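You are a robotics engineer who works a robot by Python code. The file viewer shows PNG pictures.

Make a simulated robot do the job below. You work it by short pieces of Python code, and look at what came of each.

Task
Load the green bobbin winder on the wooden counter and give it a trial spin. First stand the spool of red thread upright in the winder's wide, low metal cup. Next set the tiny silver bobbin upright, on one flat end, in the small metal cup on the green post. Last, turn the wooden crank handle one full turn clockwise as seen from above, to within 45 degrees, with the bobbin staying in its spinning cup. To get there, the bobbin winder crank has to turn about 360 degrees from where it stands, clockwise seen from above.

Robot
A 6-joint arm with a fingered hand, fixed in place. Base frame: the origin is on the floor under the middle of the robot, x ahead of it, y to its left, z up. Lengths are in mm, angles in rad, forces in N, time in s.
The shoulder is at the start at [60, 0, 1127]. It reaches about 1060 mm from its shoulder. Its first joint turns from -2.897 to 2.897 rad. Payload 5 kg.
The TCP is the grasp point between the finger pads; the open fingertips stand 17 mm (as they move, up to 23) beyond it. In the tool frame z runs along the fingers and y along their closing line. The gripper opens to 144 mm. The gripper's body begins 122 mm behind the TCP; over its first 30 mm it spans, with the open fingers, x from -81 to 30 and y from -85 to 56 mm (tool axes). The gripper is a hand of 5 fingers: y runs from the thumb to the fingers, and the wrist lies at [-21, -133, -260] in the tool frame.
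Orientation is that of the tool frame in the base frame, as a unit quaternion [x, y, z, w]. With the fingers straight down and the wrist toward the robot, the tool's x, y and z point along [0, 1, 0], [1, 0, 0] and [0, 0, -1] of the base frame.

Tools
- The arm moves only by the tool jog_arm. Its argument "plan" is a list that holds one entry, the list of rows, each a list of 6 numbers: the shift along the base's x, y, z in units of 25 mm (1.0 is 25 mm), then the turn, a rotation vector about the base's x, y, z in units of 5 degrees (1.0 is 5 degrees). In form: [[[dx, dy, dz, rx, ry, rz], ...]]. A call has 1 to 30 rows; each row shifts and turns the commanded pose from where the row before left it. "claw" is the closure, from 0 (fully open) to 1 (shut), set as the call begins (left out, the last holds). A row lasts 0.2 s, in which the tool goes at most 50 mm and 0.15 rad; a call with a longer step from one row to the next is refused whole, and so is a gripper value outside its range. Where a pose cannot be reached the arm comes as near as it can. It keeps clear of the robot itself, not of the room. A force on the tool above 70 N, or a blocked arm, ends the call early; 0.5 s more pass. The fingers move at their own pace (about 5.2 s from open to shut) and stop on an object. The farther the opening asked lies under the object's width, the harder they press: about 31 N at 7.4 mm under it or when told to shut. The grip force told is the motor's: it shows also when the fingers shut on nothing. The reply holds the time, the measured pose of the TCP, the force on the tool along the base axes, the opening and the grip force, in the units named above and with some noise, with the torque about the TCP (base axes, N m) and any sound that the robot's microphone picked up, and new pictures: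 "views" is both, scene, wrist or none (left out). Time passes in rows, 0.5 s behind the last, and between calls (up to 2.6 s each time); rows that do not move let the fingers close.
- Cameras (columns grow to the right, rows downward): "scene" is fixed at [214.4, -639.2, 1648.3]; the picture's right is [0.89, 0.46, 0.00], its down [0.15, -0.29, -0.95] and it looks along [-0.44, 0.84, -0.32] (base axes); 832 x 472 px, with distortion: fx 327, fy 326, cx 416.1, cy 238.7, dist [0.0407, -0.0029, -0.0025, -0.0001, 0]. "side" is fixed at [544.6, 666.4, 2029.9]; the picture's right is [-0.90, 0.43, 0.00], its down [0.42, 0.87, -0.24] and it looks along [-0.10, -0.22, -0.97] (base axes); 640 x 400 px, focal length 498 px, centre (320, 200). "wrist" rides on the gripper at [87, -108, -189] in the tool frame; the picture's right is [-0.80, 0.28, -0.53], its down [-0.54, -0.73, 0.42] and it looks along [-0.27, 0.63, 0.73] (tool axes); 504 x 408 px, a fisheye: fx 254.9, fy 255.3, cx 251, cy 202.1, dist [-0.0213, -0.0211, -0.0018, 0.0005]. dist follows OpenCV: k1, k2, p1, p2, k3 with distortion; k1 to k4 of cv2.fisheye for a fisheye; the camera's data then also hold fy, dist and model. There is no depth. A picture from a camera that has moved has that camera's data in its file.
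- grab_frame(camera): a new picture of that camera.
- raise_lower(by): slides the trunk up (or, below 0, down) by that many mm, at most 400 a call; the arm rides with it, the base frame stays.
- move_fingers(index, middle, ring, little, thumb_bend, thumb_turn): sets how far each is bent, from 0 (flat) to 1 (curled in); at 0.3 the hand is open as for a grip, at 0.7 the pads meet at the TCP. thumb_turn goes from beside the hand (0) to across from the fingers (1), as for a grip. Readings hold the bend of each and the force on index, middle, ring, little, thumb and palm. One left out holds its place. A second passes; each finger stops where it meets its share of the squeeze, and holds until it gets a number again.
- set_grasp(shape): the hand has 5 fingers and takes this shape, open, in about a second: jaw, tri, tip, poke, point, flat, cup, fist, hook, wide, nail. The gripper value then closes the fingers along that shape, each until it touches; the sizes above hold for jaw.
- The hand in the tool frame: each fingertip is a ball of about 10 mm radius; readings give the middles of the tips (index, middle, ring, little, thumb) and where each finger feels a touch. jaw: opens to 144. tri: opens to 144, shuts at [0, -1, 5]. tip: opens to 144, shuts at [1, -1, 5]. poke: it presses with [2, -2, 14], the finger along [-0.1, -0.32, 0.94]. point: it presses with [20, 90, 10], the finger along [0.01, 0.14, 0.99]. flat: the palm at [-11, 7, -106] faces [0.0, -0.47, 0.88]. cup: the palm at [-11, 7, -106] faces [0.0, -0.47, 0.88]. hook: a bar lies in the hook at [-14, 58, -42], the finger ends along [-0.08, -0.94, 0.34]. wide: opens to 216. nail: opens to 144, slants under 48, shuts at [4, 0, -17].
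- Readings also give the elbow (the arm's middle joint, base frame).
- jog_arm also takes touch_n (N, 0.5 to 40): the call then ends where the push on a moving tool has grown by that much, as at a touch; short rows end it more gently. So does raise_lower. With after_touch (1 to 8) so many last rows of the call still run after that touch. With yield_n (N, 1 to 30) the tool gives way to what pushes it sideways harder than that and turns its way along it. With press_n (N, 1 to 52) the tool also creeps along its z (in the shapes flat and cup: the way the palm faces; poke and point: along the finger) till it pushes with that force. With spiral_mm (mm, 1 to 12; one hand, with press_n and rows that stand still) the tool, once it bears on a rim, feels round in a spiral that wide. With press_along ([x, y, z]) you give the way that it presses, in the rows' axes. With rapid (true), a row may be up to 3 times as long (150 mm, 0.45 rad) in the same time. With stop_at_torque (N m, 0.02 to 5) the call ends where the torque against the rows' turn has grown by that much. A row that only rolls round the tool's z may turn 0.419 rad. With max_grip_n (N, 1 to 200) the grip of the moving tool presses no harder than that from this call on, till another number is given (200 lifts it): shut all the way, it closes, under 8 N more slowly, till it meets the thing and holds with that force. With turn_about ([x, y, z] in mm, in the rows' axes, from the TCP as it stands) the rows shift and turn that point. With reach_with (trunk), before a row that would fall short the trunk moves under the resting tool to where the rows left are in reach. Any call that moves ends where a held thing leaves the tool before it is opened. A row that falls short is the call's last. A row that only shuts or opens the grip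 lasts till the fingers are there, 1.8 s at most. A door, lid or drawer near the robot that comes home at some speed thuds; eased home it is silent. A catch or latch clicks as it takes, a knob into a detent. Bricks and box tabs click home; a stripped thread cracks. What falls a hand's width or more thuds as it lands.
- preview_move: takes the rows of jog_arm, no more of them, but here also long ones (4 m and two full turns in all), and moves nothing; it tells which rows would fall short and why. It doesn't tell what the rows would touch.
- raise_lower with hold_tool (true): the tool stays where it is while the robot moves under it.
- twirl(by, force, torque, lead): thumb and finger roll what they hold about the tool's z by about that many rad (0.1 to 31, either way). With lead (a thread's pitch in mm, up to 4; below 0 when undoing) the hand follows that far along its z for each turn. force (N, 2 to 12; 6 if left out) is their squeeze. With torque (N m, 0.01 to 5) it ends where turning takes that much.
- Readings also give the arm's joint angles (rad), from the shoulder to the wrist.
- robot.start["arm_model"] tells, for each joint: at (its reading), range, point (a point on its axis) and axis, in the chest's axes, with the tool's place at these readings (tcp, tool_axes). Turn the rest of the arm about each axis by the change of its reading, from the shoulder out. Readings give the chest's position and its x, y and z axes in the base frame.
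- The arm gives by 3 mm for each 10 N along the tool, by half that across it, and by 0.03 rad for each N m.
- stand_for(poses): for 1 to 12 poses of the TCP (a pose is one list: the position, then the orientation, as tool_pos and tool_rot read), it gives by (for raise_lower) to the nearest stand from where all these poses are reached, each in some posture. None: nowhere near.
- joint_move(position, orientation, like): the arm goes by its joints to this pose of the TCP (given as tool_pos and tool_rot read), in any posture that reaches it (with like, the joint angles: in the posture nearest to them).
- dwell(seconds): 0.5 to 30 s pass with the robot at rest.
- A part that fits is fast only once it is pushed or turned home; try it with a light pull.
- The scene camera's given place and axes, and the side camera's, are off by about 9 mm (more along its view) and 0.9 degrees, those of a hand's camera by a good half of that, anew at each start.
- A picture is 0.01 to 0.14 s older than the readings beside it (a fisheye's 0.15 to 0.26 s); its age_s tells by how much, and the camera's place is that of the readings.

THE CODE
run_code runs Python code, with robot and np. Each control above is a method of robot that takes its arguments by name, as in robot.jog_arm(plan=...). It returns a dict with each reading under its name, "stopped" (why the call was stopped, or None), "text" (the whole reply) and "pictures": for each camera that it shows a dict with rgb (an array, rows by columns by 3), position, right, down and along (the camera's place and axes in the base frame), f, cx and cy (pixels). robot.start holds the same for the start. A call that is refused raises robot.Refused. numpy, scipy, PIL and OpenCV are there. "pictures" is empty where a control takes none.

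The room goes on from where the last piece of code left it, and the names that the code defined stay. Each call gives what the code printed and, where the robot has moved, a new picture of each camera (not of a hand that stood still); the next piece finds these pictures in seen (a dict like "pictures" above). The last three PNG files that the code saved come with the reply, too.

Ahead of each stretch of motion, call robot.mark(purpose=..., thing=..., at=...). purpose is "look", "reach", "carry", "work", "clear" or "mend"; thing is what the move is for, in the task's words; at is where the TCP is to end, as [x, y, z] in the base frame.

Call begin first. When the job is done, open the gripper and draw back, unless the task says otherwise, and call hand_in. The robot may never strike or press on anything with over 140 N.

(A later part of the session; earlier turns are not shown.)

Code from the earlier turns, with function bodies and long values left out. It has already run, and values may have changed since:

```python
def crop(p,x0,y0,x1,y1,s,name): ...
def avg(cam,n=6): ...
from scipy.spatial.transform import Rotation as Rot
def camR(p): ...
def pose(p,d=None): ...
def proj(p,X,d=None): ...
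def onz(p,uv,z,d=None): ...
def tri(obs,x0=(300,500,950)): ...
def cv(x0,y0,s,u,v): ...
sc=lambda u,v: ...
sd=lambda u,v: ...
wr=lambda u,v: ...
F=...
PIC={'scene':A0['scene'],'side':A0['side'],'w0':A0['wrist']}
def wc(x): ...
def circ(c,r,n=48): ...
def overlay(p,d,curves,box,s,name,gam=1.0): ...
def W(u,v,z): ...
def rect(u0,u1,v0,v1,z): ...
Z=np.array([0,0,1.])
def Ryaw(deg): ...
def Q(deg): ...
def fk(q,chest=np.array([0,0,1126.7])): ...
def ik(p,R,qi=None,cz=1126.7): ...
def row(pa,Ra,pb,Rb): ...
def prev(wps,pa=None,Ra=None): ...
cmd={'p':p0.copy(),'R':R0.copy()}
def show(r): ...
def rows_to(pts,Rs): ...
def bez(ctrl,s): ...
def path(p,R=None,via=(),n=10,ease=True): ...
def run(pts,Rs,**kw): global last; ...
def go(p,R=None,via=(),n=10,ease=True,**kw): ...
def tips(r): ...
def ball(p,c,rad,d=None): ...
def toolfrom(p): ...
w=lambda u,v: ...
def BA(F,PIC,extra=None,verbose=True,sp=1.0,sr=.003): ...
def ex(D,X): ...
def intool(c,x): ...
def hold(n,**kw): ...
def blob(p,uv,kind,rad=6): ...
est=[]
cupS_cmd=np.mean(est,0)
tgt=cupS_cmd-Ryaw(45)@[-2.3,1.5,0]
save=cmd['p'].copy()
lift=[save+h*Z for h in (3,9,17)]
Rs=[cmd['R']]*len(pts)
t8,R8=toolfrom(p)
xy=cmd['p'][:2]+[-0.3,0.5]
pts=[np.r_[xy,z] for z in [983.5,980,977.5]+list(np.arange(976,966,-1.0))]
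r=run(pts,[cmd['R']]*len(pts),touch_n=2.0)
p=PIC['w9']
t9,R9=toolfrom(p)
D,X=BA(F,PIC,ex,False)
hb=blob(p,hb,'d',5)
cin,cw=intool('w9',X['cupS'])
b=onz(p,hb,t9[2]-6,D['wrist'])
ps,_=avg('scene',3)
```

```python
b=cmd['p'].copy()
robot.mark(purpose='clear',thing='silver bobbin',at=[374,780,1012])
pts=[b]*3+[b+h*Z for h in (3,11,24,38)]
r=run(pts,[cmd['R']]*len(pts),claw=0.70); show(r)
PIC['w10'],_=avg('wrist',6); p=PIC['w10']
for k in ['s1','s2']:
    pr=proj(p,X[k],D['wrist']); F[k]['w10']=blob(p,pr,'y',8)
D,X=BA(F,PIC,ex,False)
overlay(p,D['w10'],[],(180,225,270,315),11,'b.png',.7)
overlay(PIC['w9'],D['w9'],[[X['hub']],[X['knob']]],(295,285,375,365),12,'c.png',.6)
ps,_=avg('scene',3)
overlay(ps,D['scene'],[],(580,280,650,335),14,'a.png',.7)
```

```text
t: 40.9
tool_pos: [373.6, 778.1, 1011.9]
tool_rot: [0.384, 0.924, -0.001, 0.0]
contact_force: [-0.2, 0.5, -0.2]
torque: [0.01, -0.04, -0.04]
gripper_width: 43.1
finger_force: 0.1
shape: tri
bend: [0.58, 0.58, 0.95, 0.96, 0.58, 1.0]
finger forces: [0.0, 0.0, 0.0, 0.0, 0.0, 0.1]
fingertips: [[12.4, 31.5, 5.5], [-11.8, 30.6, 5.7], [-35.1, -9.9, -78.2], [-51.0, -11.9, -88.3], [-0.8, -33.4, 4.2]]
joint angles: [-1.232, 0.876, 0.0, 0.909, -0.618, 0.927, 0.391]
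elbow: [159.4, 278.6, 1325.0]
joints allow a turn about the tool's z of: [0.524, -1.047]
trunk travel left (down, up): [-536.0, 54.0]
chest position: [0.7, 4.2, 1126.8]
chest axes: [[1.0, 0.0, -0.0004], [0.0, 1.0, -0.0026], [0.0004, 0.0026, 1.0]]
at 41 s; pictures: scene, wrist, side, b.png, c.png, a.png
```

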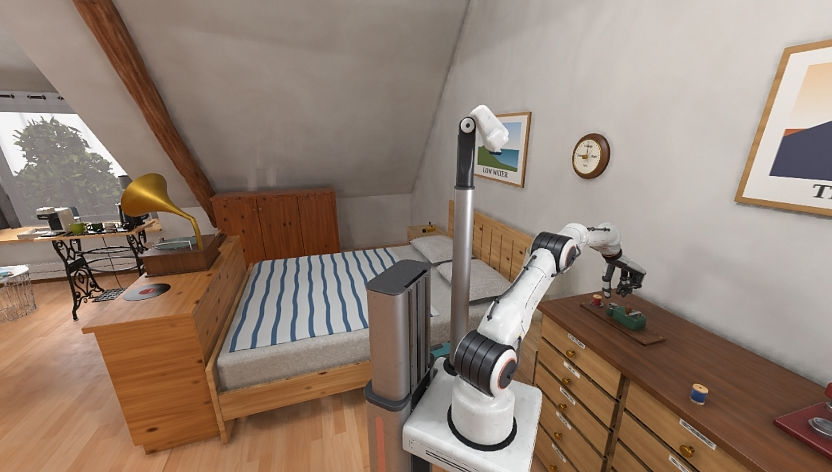

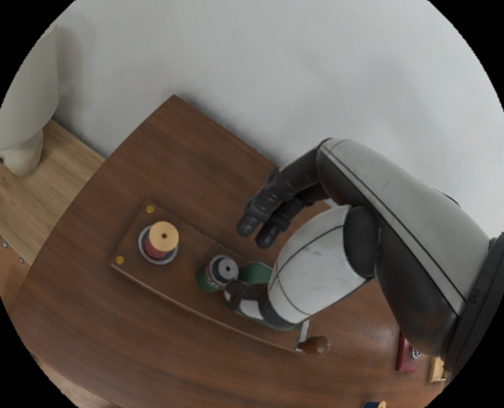

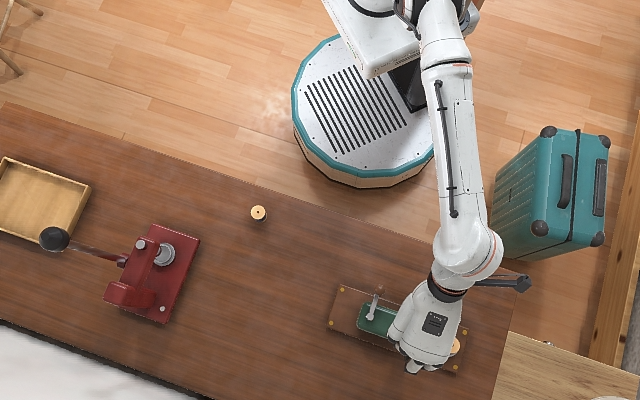

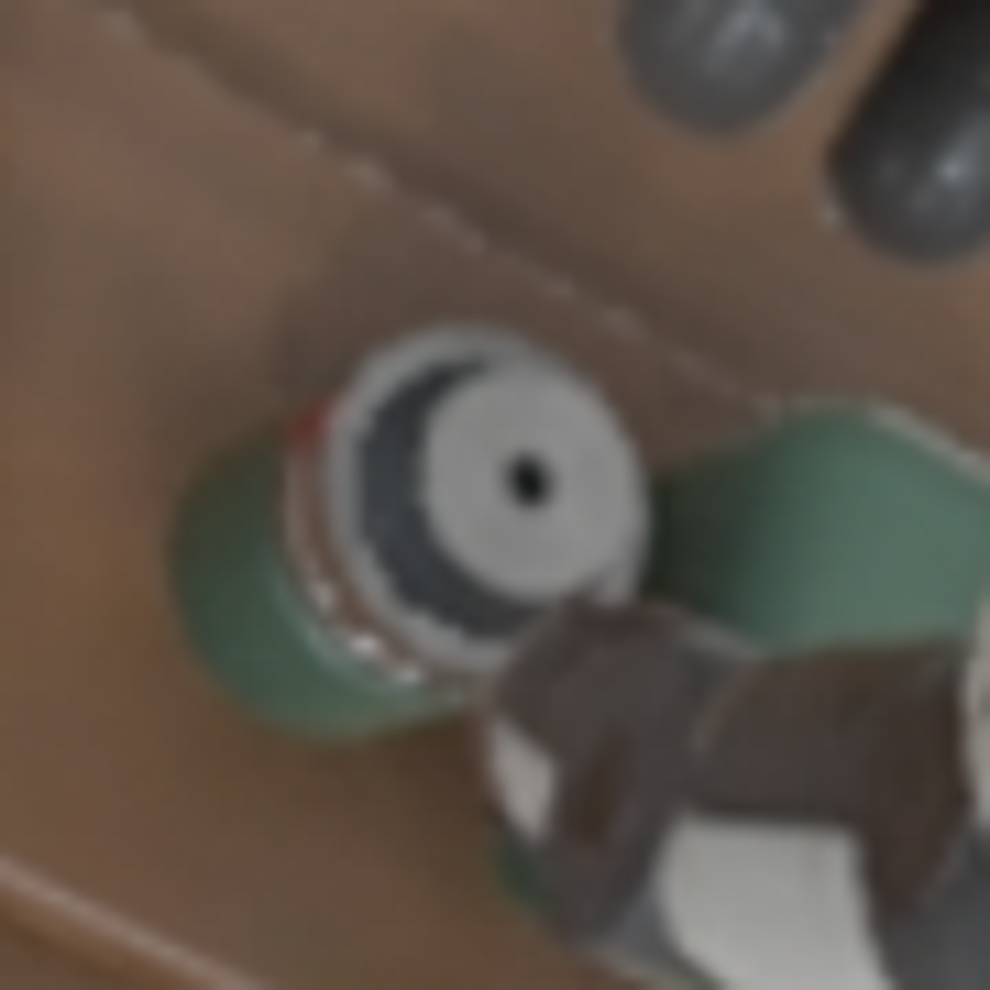

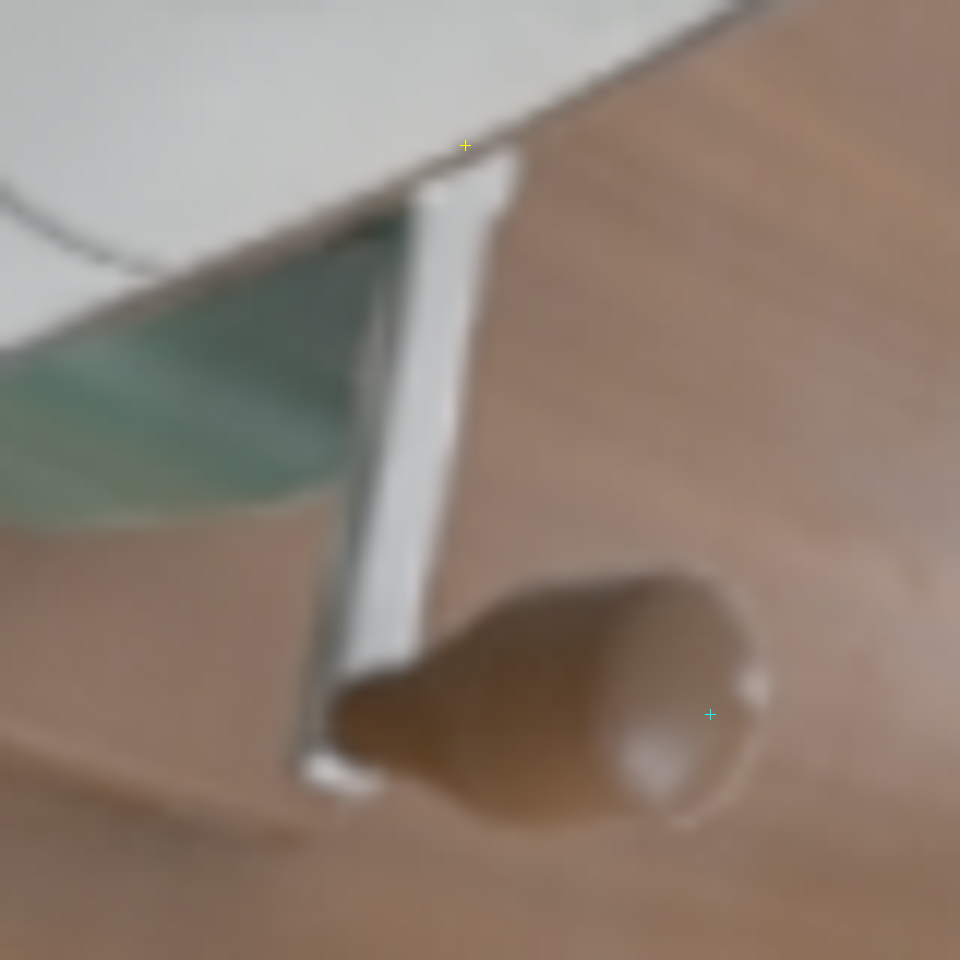

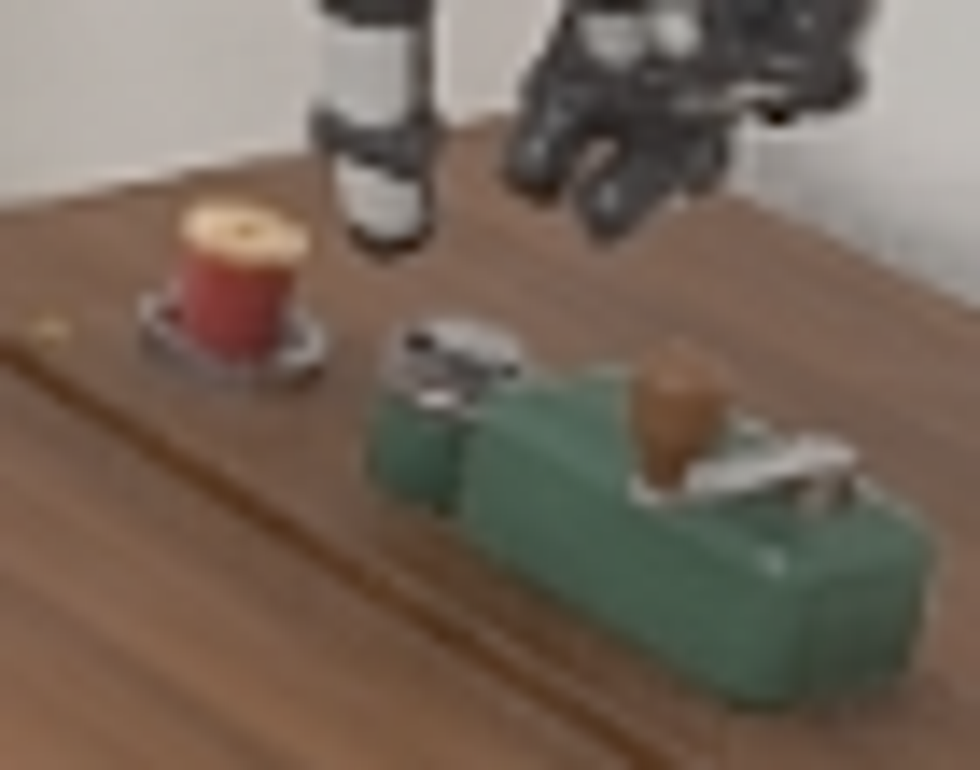

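```python
p=PIC['w10']; hb=blob(p,cv(180,225,11,528,482),'d',5)
bx,f=tri([(p,hb,D['w10']),(ps,cv(580,280,14,470,340),D['scene'])],X['cupS']); print('bobbin top - rim',bx-X['cupS'],f)
overlay(p,D['w10'],[circ(bx,11.5),circ(X['cupS'],17.7)],(195,240,255,300),14,'b.png',.7)
kb=onz(PIC['w9'],cv(295,285,12,378,718),X['hub'][2],D['w9']); print('knob base',kb,kb-X['hub'],np.linalg.norm((kb-X['hub'])[:2]),X['hub'])
U=(X['s3']-X['s1']+X['s4']-X['s2']); U[2]=0; U/=np.linalg.norm(U); V=np.array([-U[1],U[0],0]); print(np.degrees(np.arctan2(V[1],V[0])),wc(X['hub']),wc(kb))
k0=X['hub']-55*V
cur=[circ(k0,5),circ(k0+19*Z,11.5),circ(k0+33*Z,11),[k0+38*Z],circ(X['hub'],8)]
overlay(PIC['w9'],D['w9'],cur,(295,285,375,365),12,'c.png',.6)
overlay(PIC['w4'],D['w4'],cur,(345,290,425,370),12,'a.png',.6)
for c,cp in [('w8',tgt),('w10',cmd['p'])]:
    t,R=toolfrom(PIC[c]); print(c,np.array(cp)+R@intool(c,X['hub'])[0])
```

```text
bobbin top - rim [2.14 0.39 4.45] [-0.05  0.03  0.16 -0.08]
knob base [414.34 665.27 984.37] [-37.25 -39.92   0.  ] 54.60381966549037 [451.59 705.2  984.37]
45.06103272700794 [104.75   0.34 984.37] [106.58 -54.23 984.37]
w8 [451.79 705.89 983.78]
w10 [451.62 706.38 983.43]
at 41 s; pictures: b.png, c.png, a.png
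```

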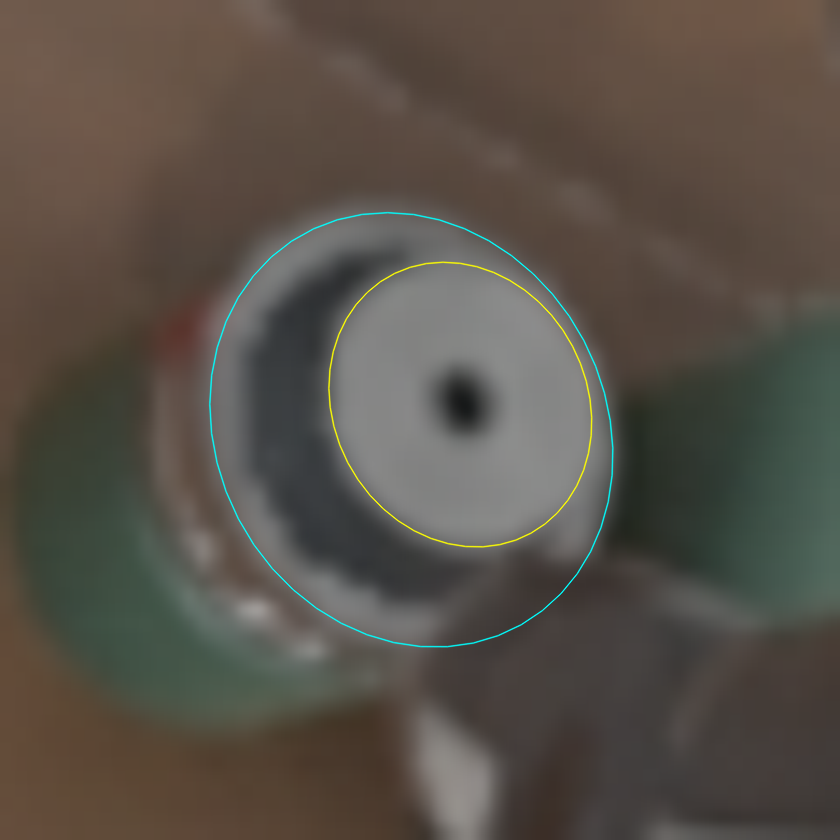

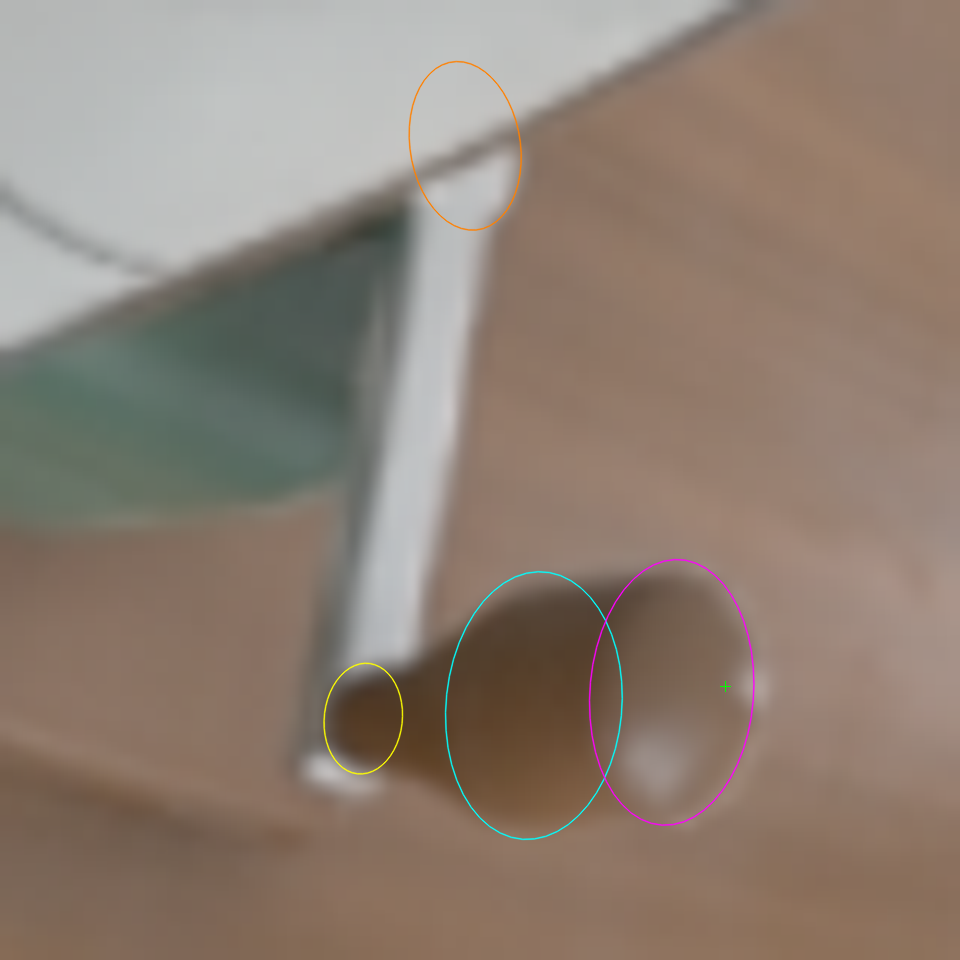

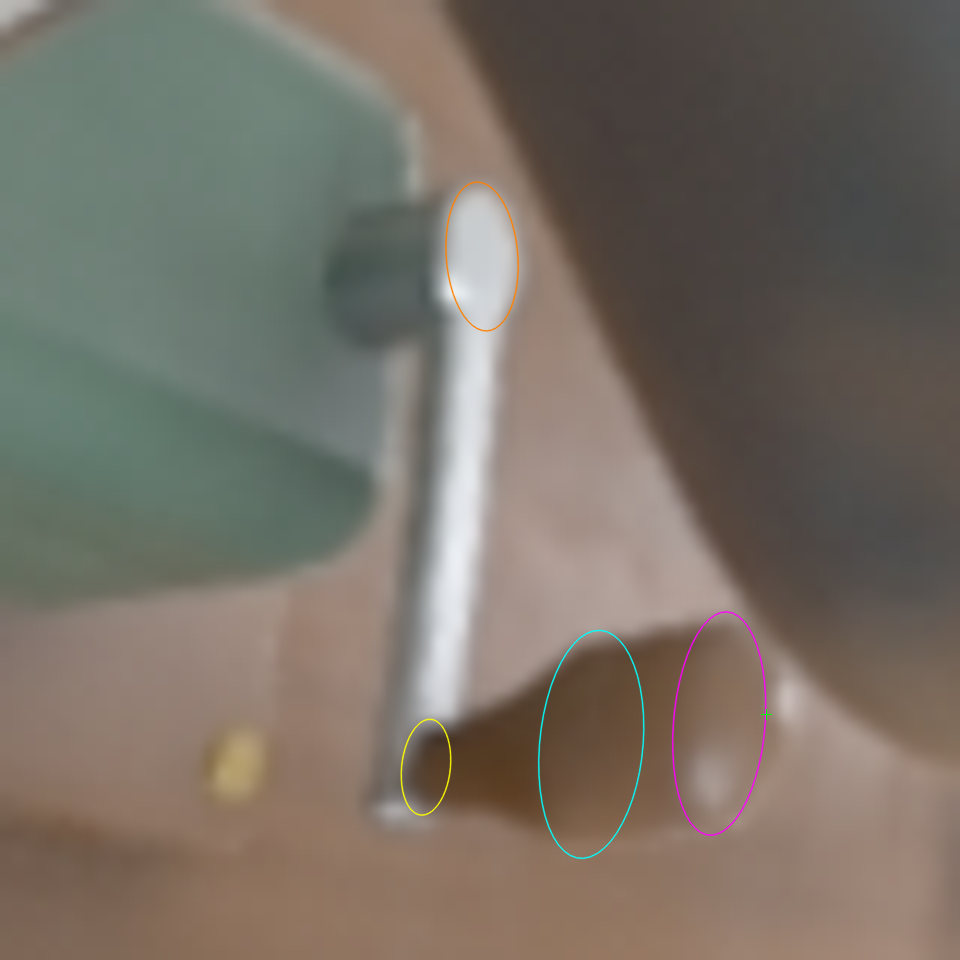

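```python
HUB=np.array([451.7,706.1,1014.]); off=Ryaw(45)@[-0.8,1.3,0]
K=HUB-55*V; g=K-off
pts,Rs=path(g,via=[cmd['p']+[0,0,55],g+[0,0,75],g+[0,0,70]],n=13)
tl=np.array(last['fingertips'])[[0,1,4]]; ok=True
for a in pts:
    tw=a+tl@cmd['R'].T; dh=np.linalg.norm((tw-K)[:,:2],axis=1).min()-21; dv=a[2]-18-1024; print(a,round(dh,1),round(dv,1)); ok&=(dh>6 or dv>8)
assert ok
robot.mark(purpose='reach',thing='wooden crank handle',at=np.round(g).tolist())
r=run(pts,Rs); show(r)
PIC['w11'],_=avg('wrist',5); p=PIC['w11']
for k in ['s1','s2']:
    pr=proj(p,X[k],D['wrist']); print(k,blob(p,pr,'y',7)-pr)
overlay(p,D['wrist'],cur+[circ(X['cupS'],17.7)],(150,160,300,320),6,'c.png',.6)
ps,_=avg('scene',3); overlay(ps,D['scene'],[],(590,275,660,335),14,'a.png',.7)
```

```text
[ 373.94  779.38 1018.13] 86.6 -23.9
[ 375.01  776.16 1028.04] 83.4 -14.0
[ 377.56  768.49 1039.52] 75.7 -2.5
[ 381.56  756.46 1050.56] 63.8 8.6
[ 386.66  741.11 1060.17] 49.0 18.2
[ 392.5   723.54 1067.74] 33.0 25.7
[ 398.76  704.72 1072.43] 18.5 30.4
[ 405.04  685.84 1071.89] 10.4 29.9
[ 409.63  672.03 1060.86] 11.3 18.9
[ 411.05  667.78 1044.72] 10.4 2.7
[ 411.33  666.93 1030.67] 10.3 -11.3
[ 411.36  666.82 1020.16] 10.3 -21.8
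[ 411.37  666.81 1014.  ] 10.3 -28.0
t: 43.8
tool_pos: [410.2, 665.3, 1014.2]
tool_rot: [0.384, 0.924, -0.002, -0.001]
contact_force: [0.5, -0.5, -0.8]
torque: [-0.02, 0.0, 0.03]
gripper_width: 43.1
finger_force: 0.1
shape: tri
bend: [0.58, 0.58, 0.95, 0.96, 0.58, 1.0]
finger forces: [0.0, 0.0, 0.0, 0.0, 0.0, 0.0]
fingertips: [[12.4, 31.5, 5.5], [-11.8, 30.6, 5.7], [-35.1, -9.9, -78.2], [-51.0, -11.9, -88.3], [-0.8, -33.4, 4.2]]
joint angles: [-1.115, 0.572, 0.0, 1.407, -0.538, 0.667, 0.408]
elbow: [159.6, 201.3, 1402.1]
joints allow a turn about the tool's z of: [1.222, -1.571]
trunk travel left (down, up): [-536.0, 54.0]
chest position: [0.8, 3.9, 1126.8]
chest axes: [[1.0, 0.0, -0.0005], [0.0, 1.0, -0.0023], [0.0005, 0.0023, 1.0]]
s1 [-0.68  2.13]
s2 [0.05 6.71]
at 44 s; pictures: scene, wrist, side, c.png, a.png
```

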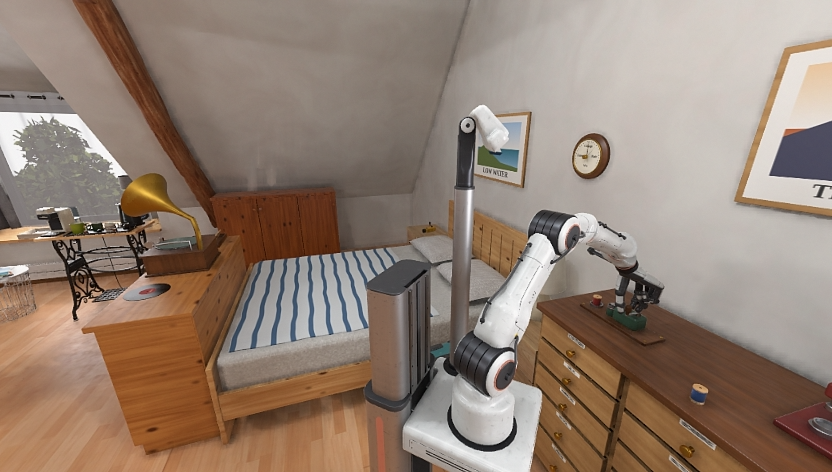

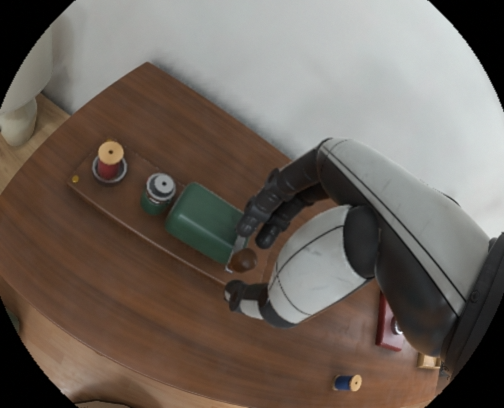

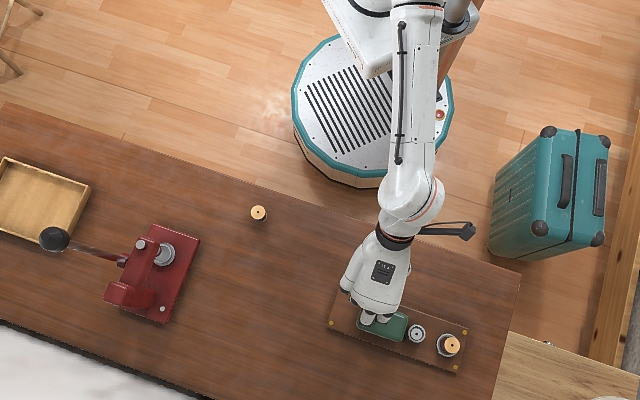

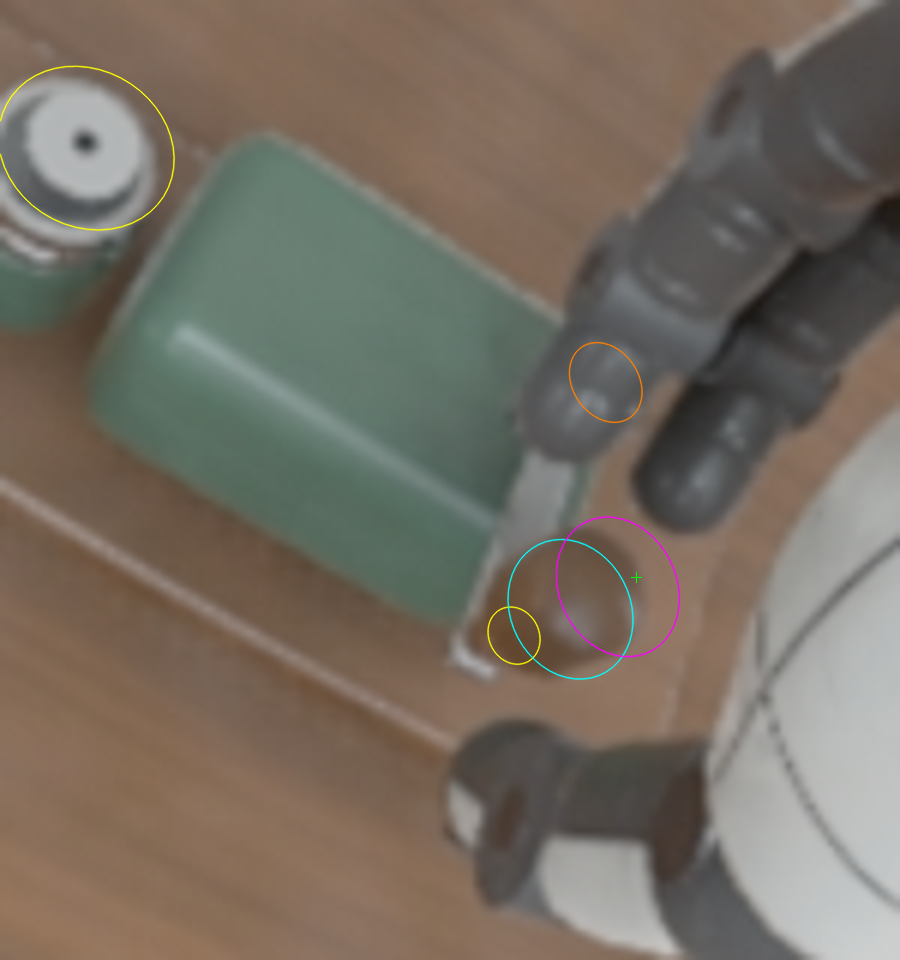

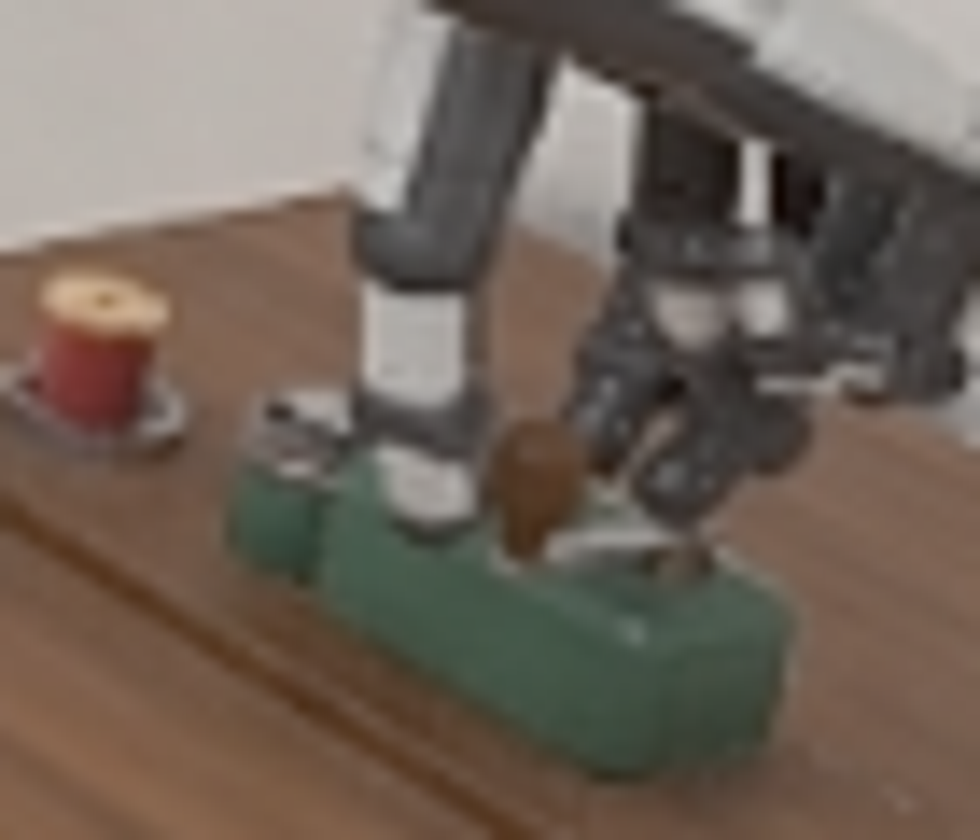

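```python
p,_=avg('wrist',6); PIC['w11']=p; print(toolfrom(p)[0], np.degrees(Rot.from_matrix(toolfrom(p)[1]@Ryaw(45).T).as_rotvec()))
sdp,_=avg('side',4)
F['s1']['w11']=blob(p,proj(p,X['s1'],D['wrist']),'y',7)
F['bob2']={'w10':hb,'w11':blob(p,[164.2,183.8],'d',4),'side':blob(sdp,proj(sdp,bx,D['side']),'d',2.5),'scene':cv(580,280,14,470,340)}
F['red2']={'w8':blob(PIC['w8'],[170.4,227.6],'d',5),'w9':blob(PIC['w9'],[174,222.5],'d',5),'w10':blob(PIC['w10'],[165,236],'d',5),'w11':blob(p,[111,152.5],'d',4),'side':blob(sdp,[452,345],'d',2.5),'scene':cv(580,280,14,246,230)}
F['blue']['w11']=blob(p,[356.5,383],'d',2.5)
D,X=BA(F,PIC,ex,False)
for k in ['s1','bob2','red2','blue']: print(k,X[k],{c:np.round(proj(PIC[c],X[k],D[c])-uv,1).tolist() for c,uv in F[k].items()})
print(D['w11']-D['wrist'],X['hub'])
k0=X['hub']-55*V
cur=[circ(k0,5),circ(k0+19*Z,10.5),circ(k0+33*Z,10.5),[k0+39*Z],circ(X['hub'],8)]
print(intool('w11',k0+25*Z))
overlay(p,D['w11'],cur+[circ(X['cupS'],17.7)],(135,160,300,320),6,'c.png',.6)
```

```text
[ 410.62  666.64 1013.16] [-0.11  0.01 -0.08]
s1 [275.4  826.42 913.83] {'scene': [-0.0, -0.1], 'side': [0.1, -0.0], 'w0': [-0.0, 0.2], 'w1': [-0.1, 0.1], 'w2': [0.0, 0.1], 'w3': [0.2, -0.0], 'w4': [0.1, 0.1], 'w5': [-0.0, -0.2], 'w8': [0.0, 0.1], 'w9': [0.1, -0.1], 'w10': [0.1, -0.1], 'w11': [-0.4, -0.1]}
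bob2 [378.27 779.24 962.08] {'w10': [-0.2, 0.0], 'w11': [0.3, 0.1], 'side': [0.1, 0.0], 'scene': [0.0, -0.3]}
red2 [322.42 831.53 957.5 ] {'w8': [-0.1, -0.0], 'w9': [0.0, 0.0], 'w10': [0.0, 0.2], 'w11': [0.0, -0.2], 'side': [-0.2, 0.1], 'scene': [-0.2, 0.0]}
blue [568.82 395.9  943.22] {'scene': [-0.0, -0.2], 'side': [0.1, 0.2], 'w0': [-0.4, 0.2], 'w1': [0.1, -0.0], 'w6': [0.0, 0.1], 'w7': [0.1, 0.0], 'w11': [0.3, 0.1]}
[ 2.06 -1.72 -2.41  0.    0.   -0.  ] [451.28 705.25 984.11]
(array([-0.76,  0.14,  8.26]), array([ 411.25,  666.18, 1004.91]))
at 44 s; pictures: c.png
```

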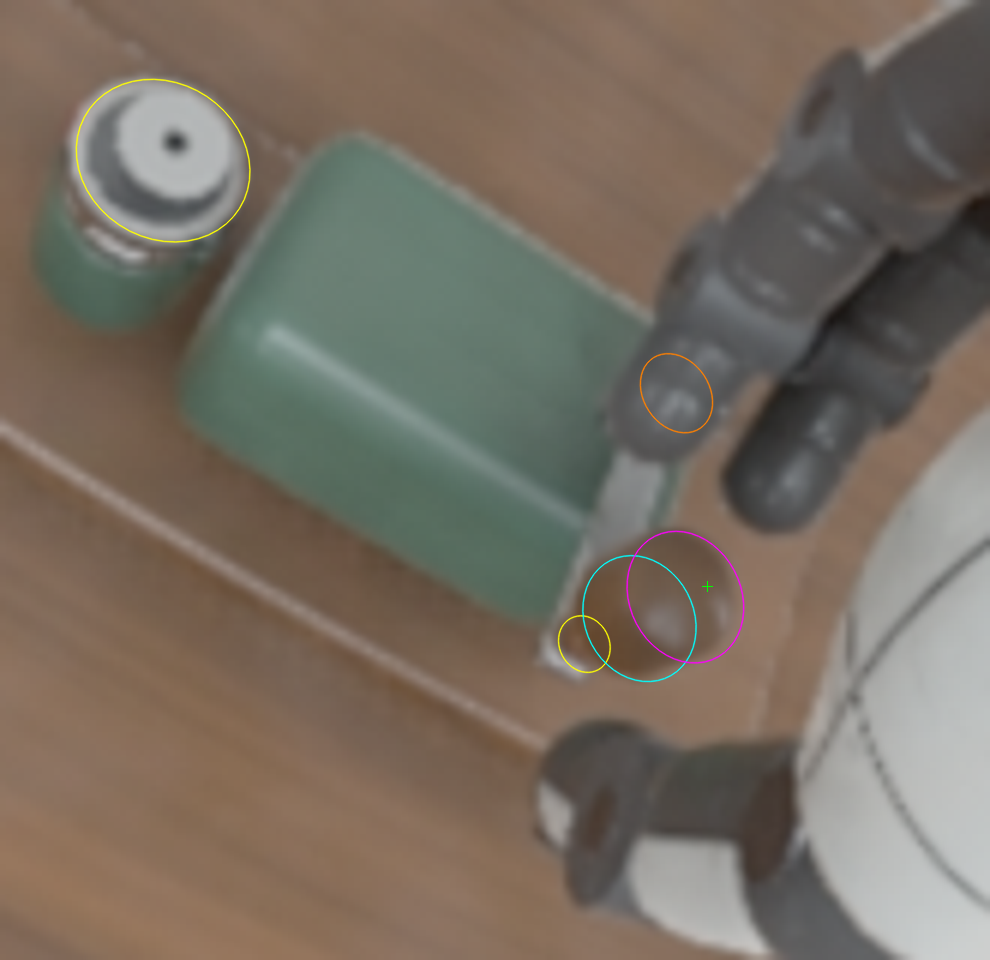

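```python
b=cmd['p'].copy(); d=np.array([-0.8,-0.2,-3.])
r=run([b+.6*d,b+d,b+d,b+d],[cmd['R']]*4,claw=1.0,max_grip_n=8); show(r)
p,_=avg('wrist',4); overlay(p,D['wrist'],[],(135,160,300,320),6,'c.png',.6)
```

```text
t: 45.1
tool_pos: [411.5, 663.7, 1011.7]
tool_rot: [0.384, 0.924, -0.001, 0.0]
contact_force: [0.7, -0.2, 0.5]
mean force: [0.68, 0.31, -0.08]
torque: [0.04, -0.02, 0.0]
gripper_width: 12.7
finger_force: 3.6
shape: tri
bend: [0.66, 0.67, 0.95, 0.96, 0.65, 1.0]
finger forces: [1.6, 1.1, 0.0, 0.0, 1.4, 0.0]
fingertips: [[13.8, 16.2, 6.4], [-12.0, 15.7, 6.4], [-35.1, -9.9, -78.2], [-51.0, -11.9, -88.3], [0.1, -20.6, 3.1]]
touch: [[7.6, 8.6, 5.2], [-5.9, 8.6, 5.7], -, -, [1.1, -11.9, 4.6]]
joint angles: [-1.115, 0.572, 0.0, 1.414, -0.539, 0.656, 0.417]
elbow: [159.6, 201.3, 1402.1]
joints allow a turn about the tool's z of: [1.222, -1.571]
trunk travel left (down, up): [-536.0, 54.0]
chest position: [0.9, 3.8, 1126.8]
chest axes: [[1.0, -0.0001, -0.0006], [0.0001, 1.0, -0.0022], [0.0006, 0.0022, 1.0]]
at 45 s; pictures: scene, wrist, side, c.png
```

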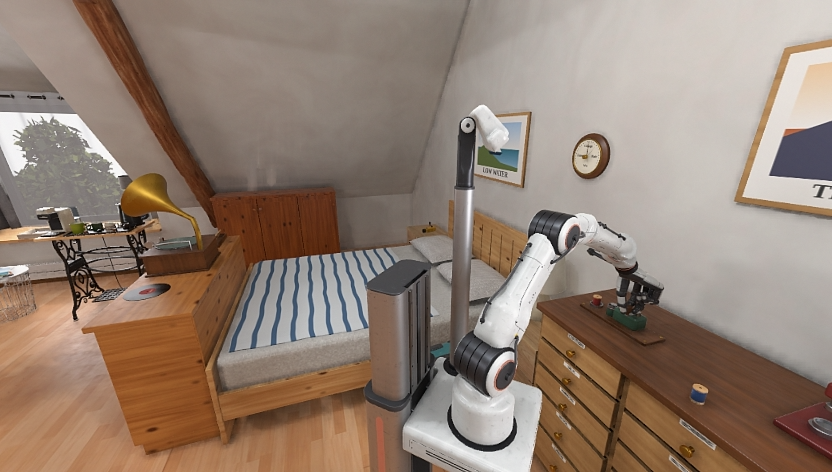

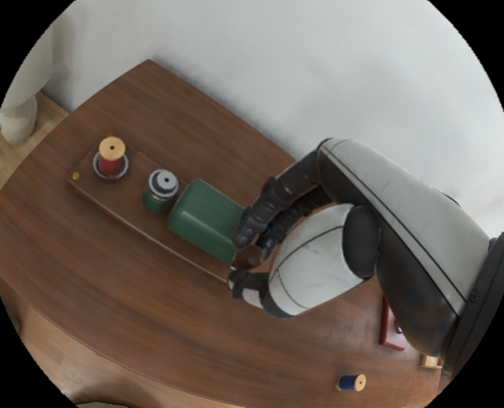

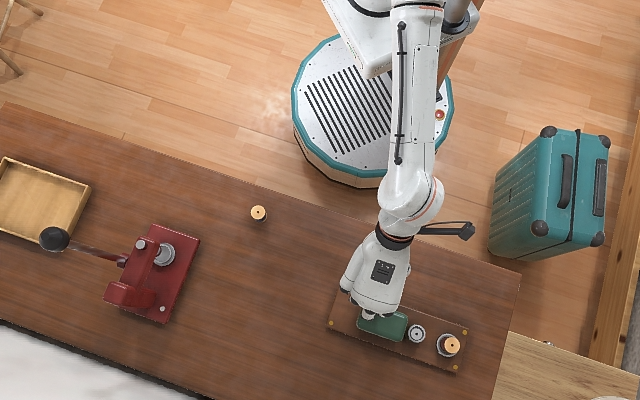

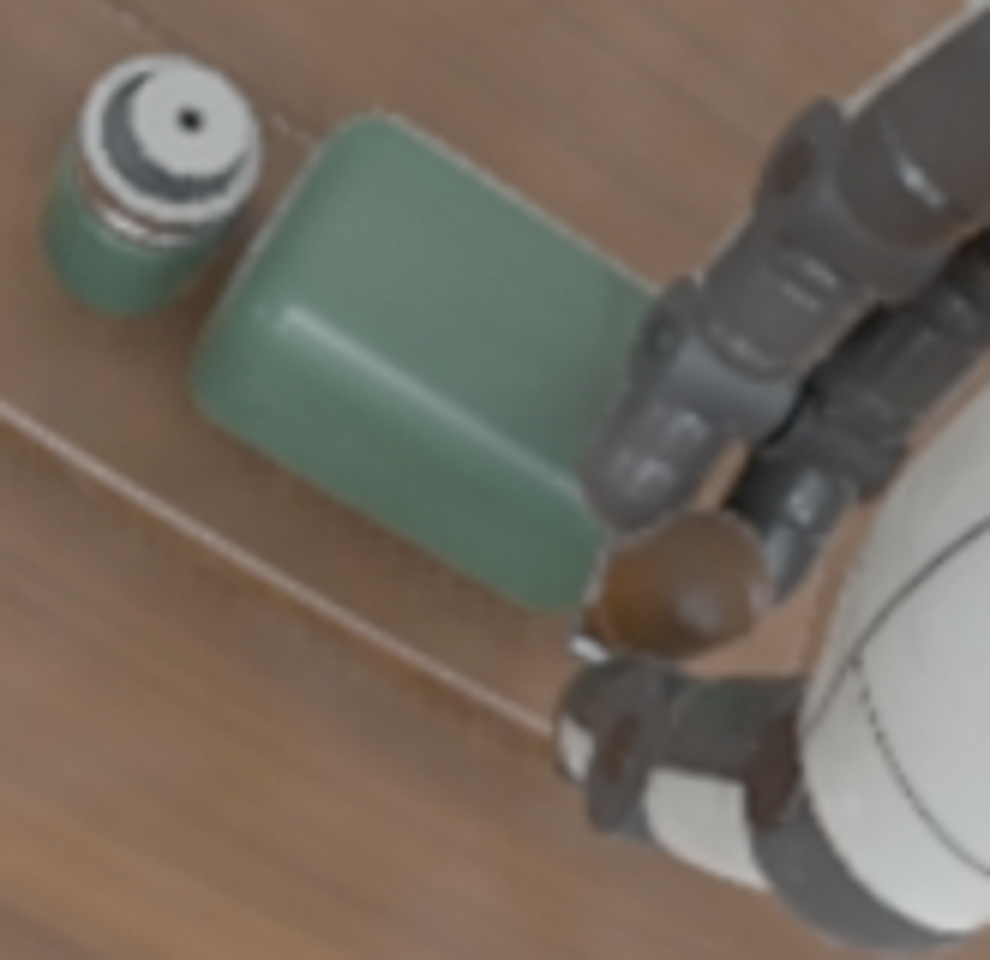

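```python
C=cmd['p']+55*V; a0=np.arctan2(-V[1],-V[0])
def cp(deg): a=a0-np.radians(deg); return C+55*np.array([np.cos(a),np.sin(a),0])
robot.mark(purpose='work',thing='wooden crank handle',at=np.round(cp(360)).tolist())
ang=[3,9,18,29,41,53,65,76,85,90]
r=run([cp(a) for a in ang],[cmd['R']]*len(ang)); show(r)
p,_=avg('wrist',4); overlay(p,D['wrist'],[],(115,170,300,330),6,'c.png',.6)
ps,_=avg('scene',3); overlay(ps,D['scene'],[],(590,275,660,335),14,'a.png',.7)
```

```text
t: 47.8
tool_pos: [410.9, 742.2, 1011.8]
tool_rot: [0.384, 0.923, -0.002, 0.001]
contact_force: [0.3, -4.8, 0.0]
torque: [-0.03, 0.02, -0.08]
gripper_width: 12.7
finger_force: 8.0
shape: tri
bend: [0.67, 0.68, 1.0, 1.0, 0.64, 1.0]
finger forces: [2.7, 5.4, 0.0, 0.0, 7.5, 0.1]
fingertips: [[11.9, 15.6, 5.6], [-12.1, 12.5, 6.8], [-34.7, -5.1, -93.0], [-52.4, -6.8, -100.6], [-1.6, -19.9, 4.3]]
touch: [[7.7, 7.5, 5.7], [-7.8, 8.0, 6.1], -, -, [-0.2, -11.9, 3.0]]
joint angles: [-1.164, 0.799, 0.0, 1.044, -0.567, 0.838, 0.358]
elbow: [173.5, 259.0, 1346.5]
joints allow a turn about the tool's z of: [0.698, -1.047]
trunk travel left (down, up): [-536.0, 54.0]
chest position: [0.8, 3.7, 1126.8]
chest axes: [[1.0, -0.0001, -0.0005], [0.0001, 1.0, -0.0021], [0.0005, 0.0021, 1.0]]
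at 48 s; pictures: scene, wrist, side, c.png, a.png
```

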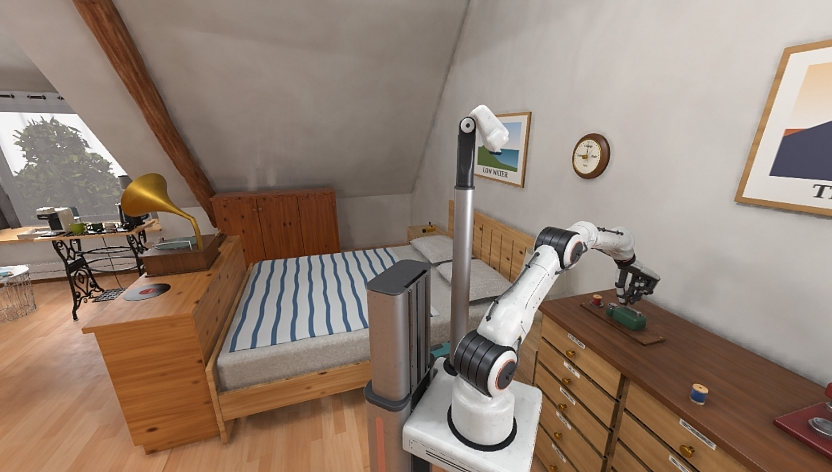

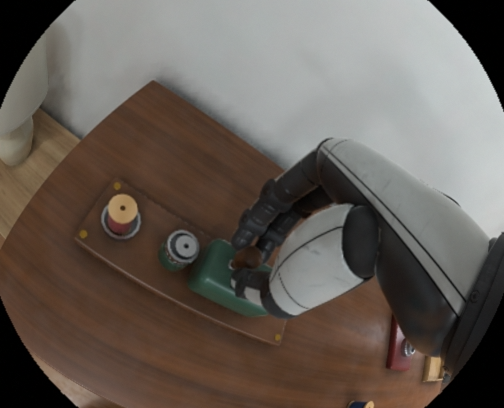

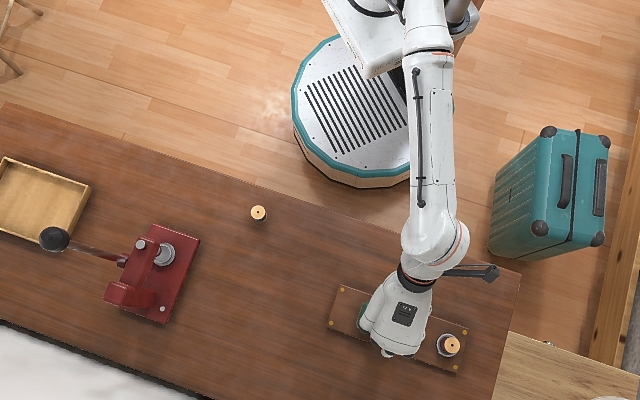

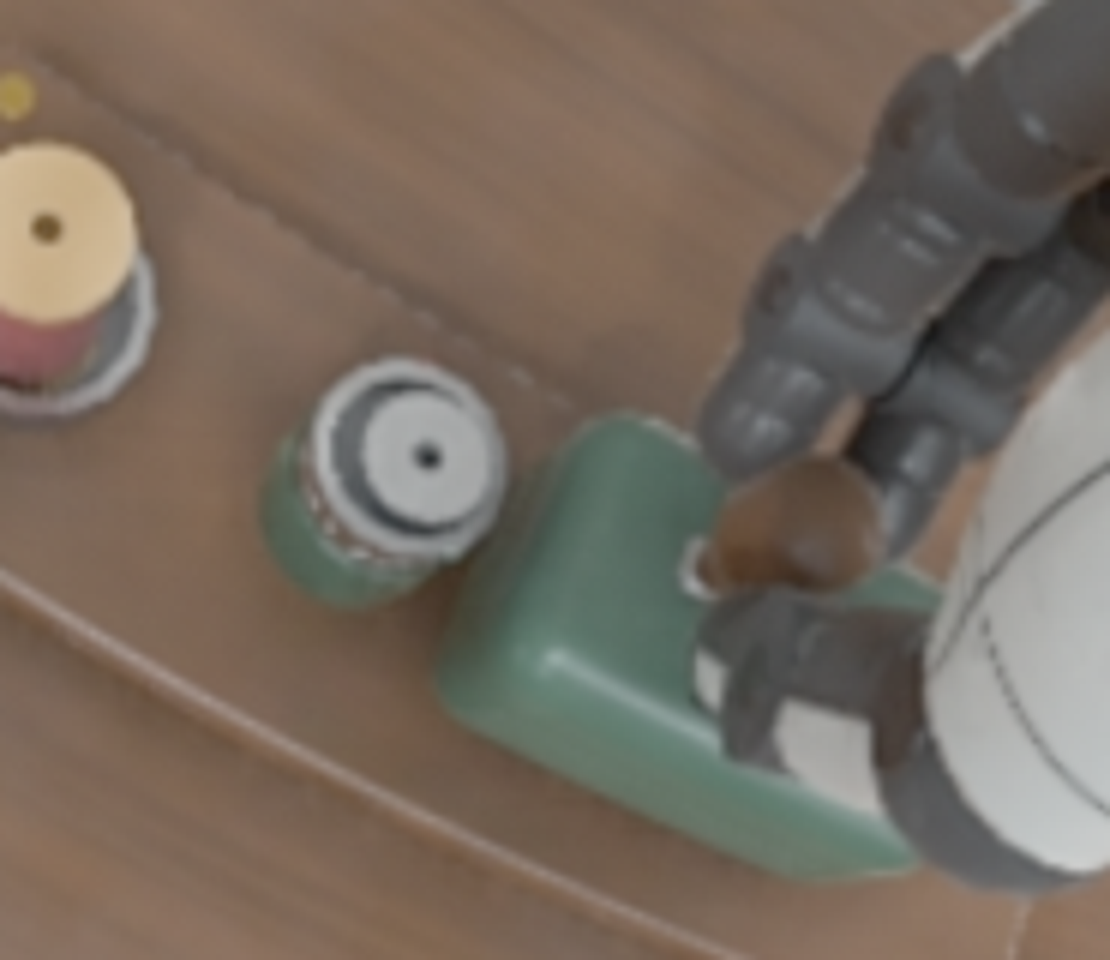

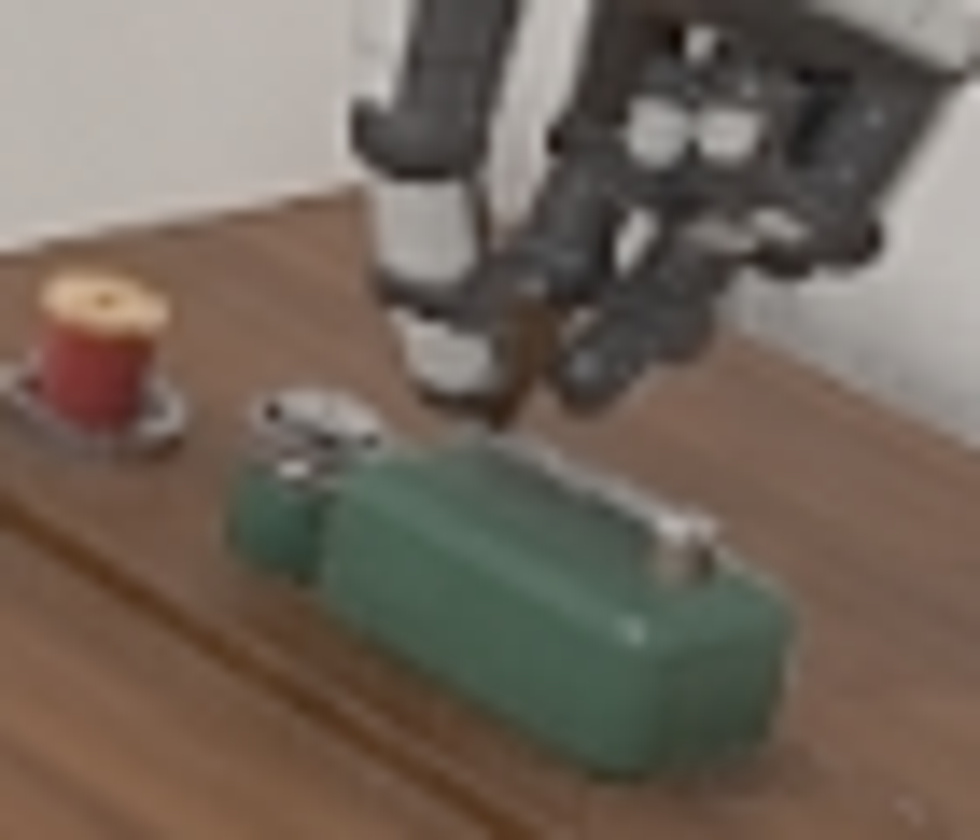

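```python
ang=[93,99,108]+list(np.linspace(119,335,20))+[346,354,359,361]
pts=[cp(a)+0.6*U*min(1,(a-90)/30) for a in ang]
r=run(pts,[cmd['R']]*len(ang)); show(r)
p,_=avg('wrist',4); overlay(p,D['wrist'],[],(135,160,300,320),6,'c.png',.6)
ps,_=avg('scene',3); overlay(ps,D['scene'],[],(590,275,660,335),14,'a.png',.7)
```

```text
STOPPED stopped in row 12: the held thing left the tool; the commanded pose is now the measured one
t: 50.5
tool_pos: [500.8, 722.2, 1011.5]
tool_rot: [0.383, 0.924, 0.0, -0.001]
contact_force: [0.3, 0.1, 0.4]
torque: [-0.01, 0.01, 0.04]
gripper_width: 6.6
finger_force: 0.1
shape: tri
bend: [0.7, 0.71, 1.0, 1.0, 0.68, 1.0]
finger forces: [0.0, 0.0, 0.1, 0.0, 0.0, 0.0]
fingertips: [[10.9, 10.7, 5.2], [-13.4, 7.8, 4.4], [-35.0, -6.7, -91.9], [-52.4, -8.8, -99.2], [-0.5, -13.6, 2.8]]
joint angles: [-1.035, 0.888, 0.0, 0.888, -0.447, 0.866, 0.14]
elbow: [212.7, 258.9, 1321.5]
joints allow a turn about the tool's z of: [0.524, -0.698]
trunk travel left (down, up): [-536.0, 54.0]
chest position: [1.2, 3.7, 1126.8]
chest axes: [[1.0, 0.0001, -0.0009], [-0.0001, 1.0, -0.0021], [0.0009, 0.0021, 1.0]]
stopped in row 12: the held thing left the tool; the commanded pose is now the measured one
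at 51 s; pictures: scene, wrist, side, c.png, a.png
```

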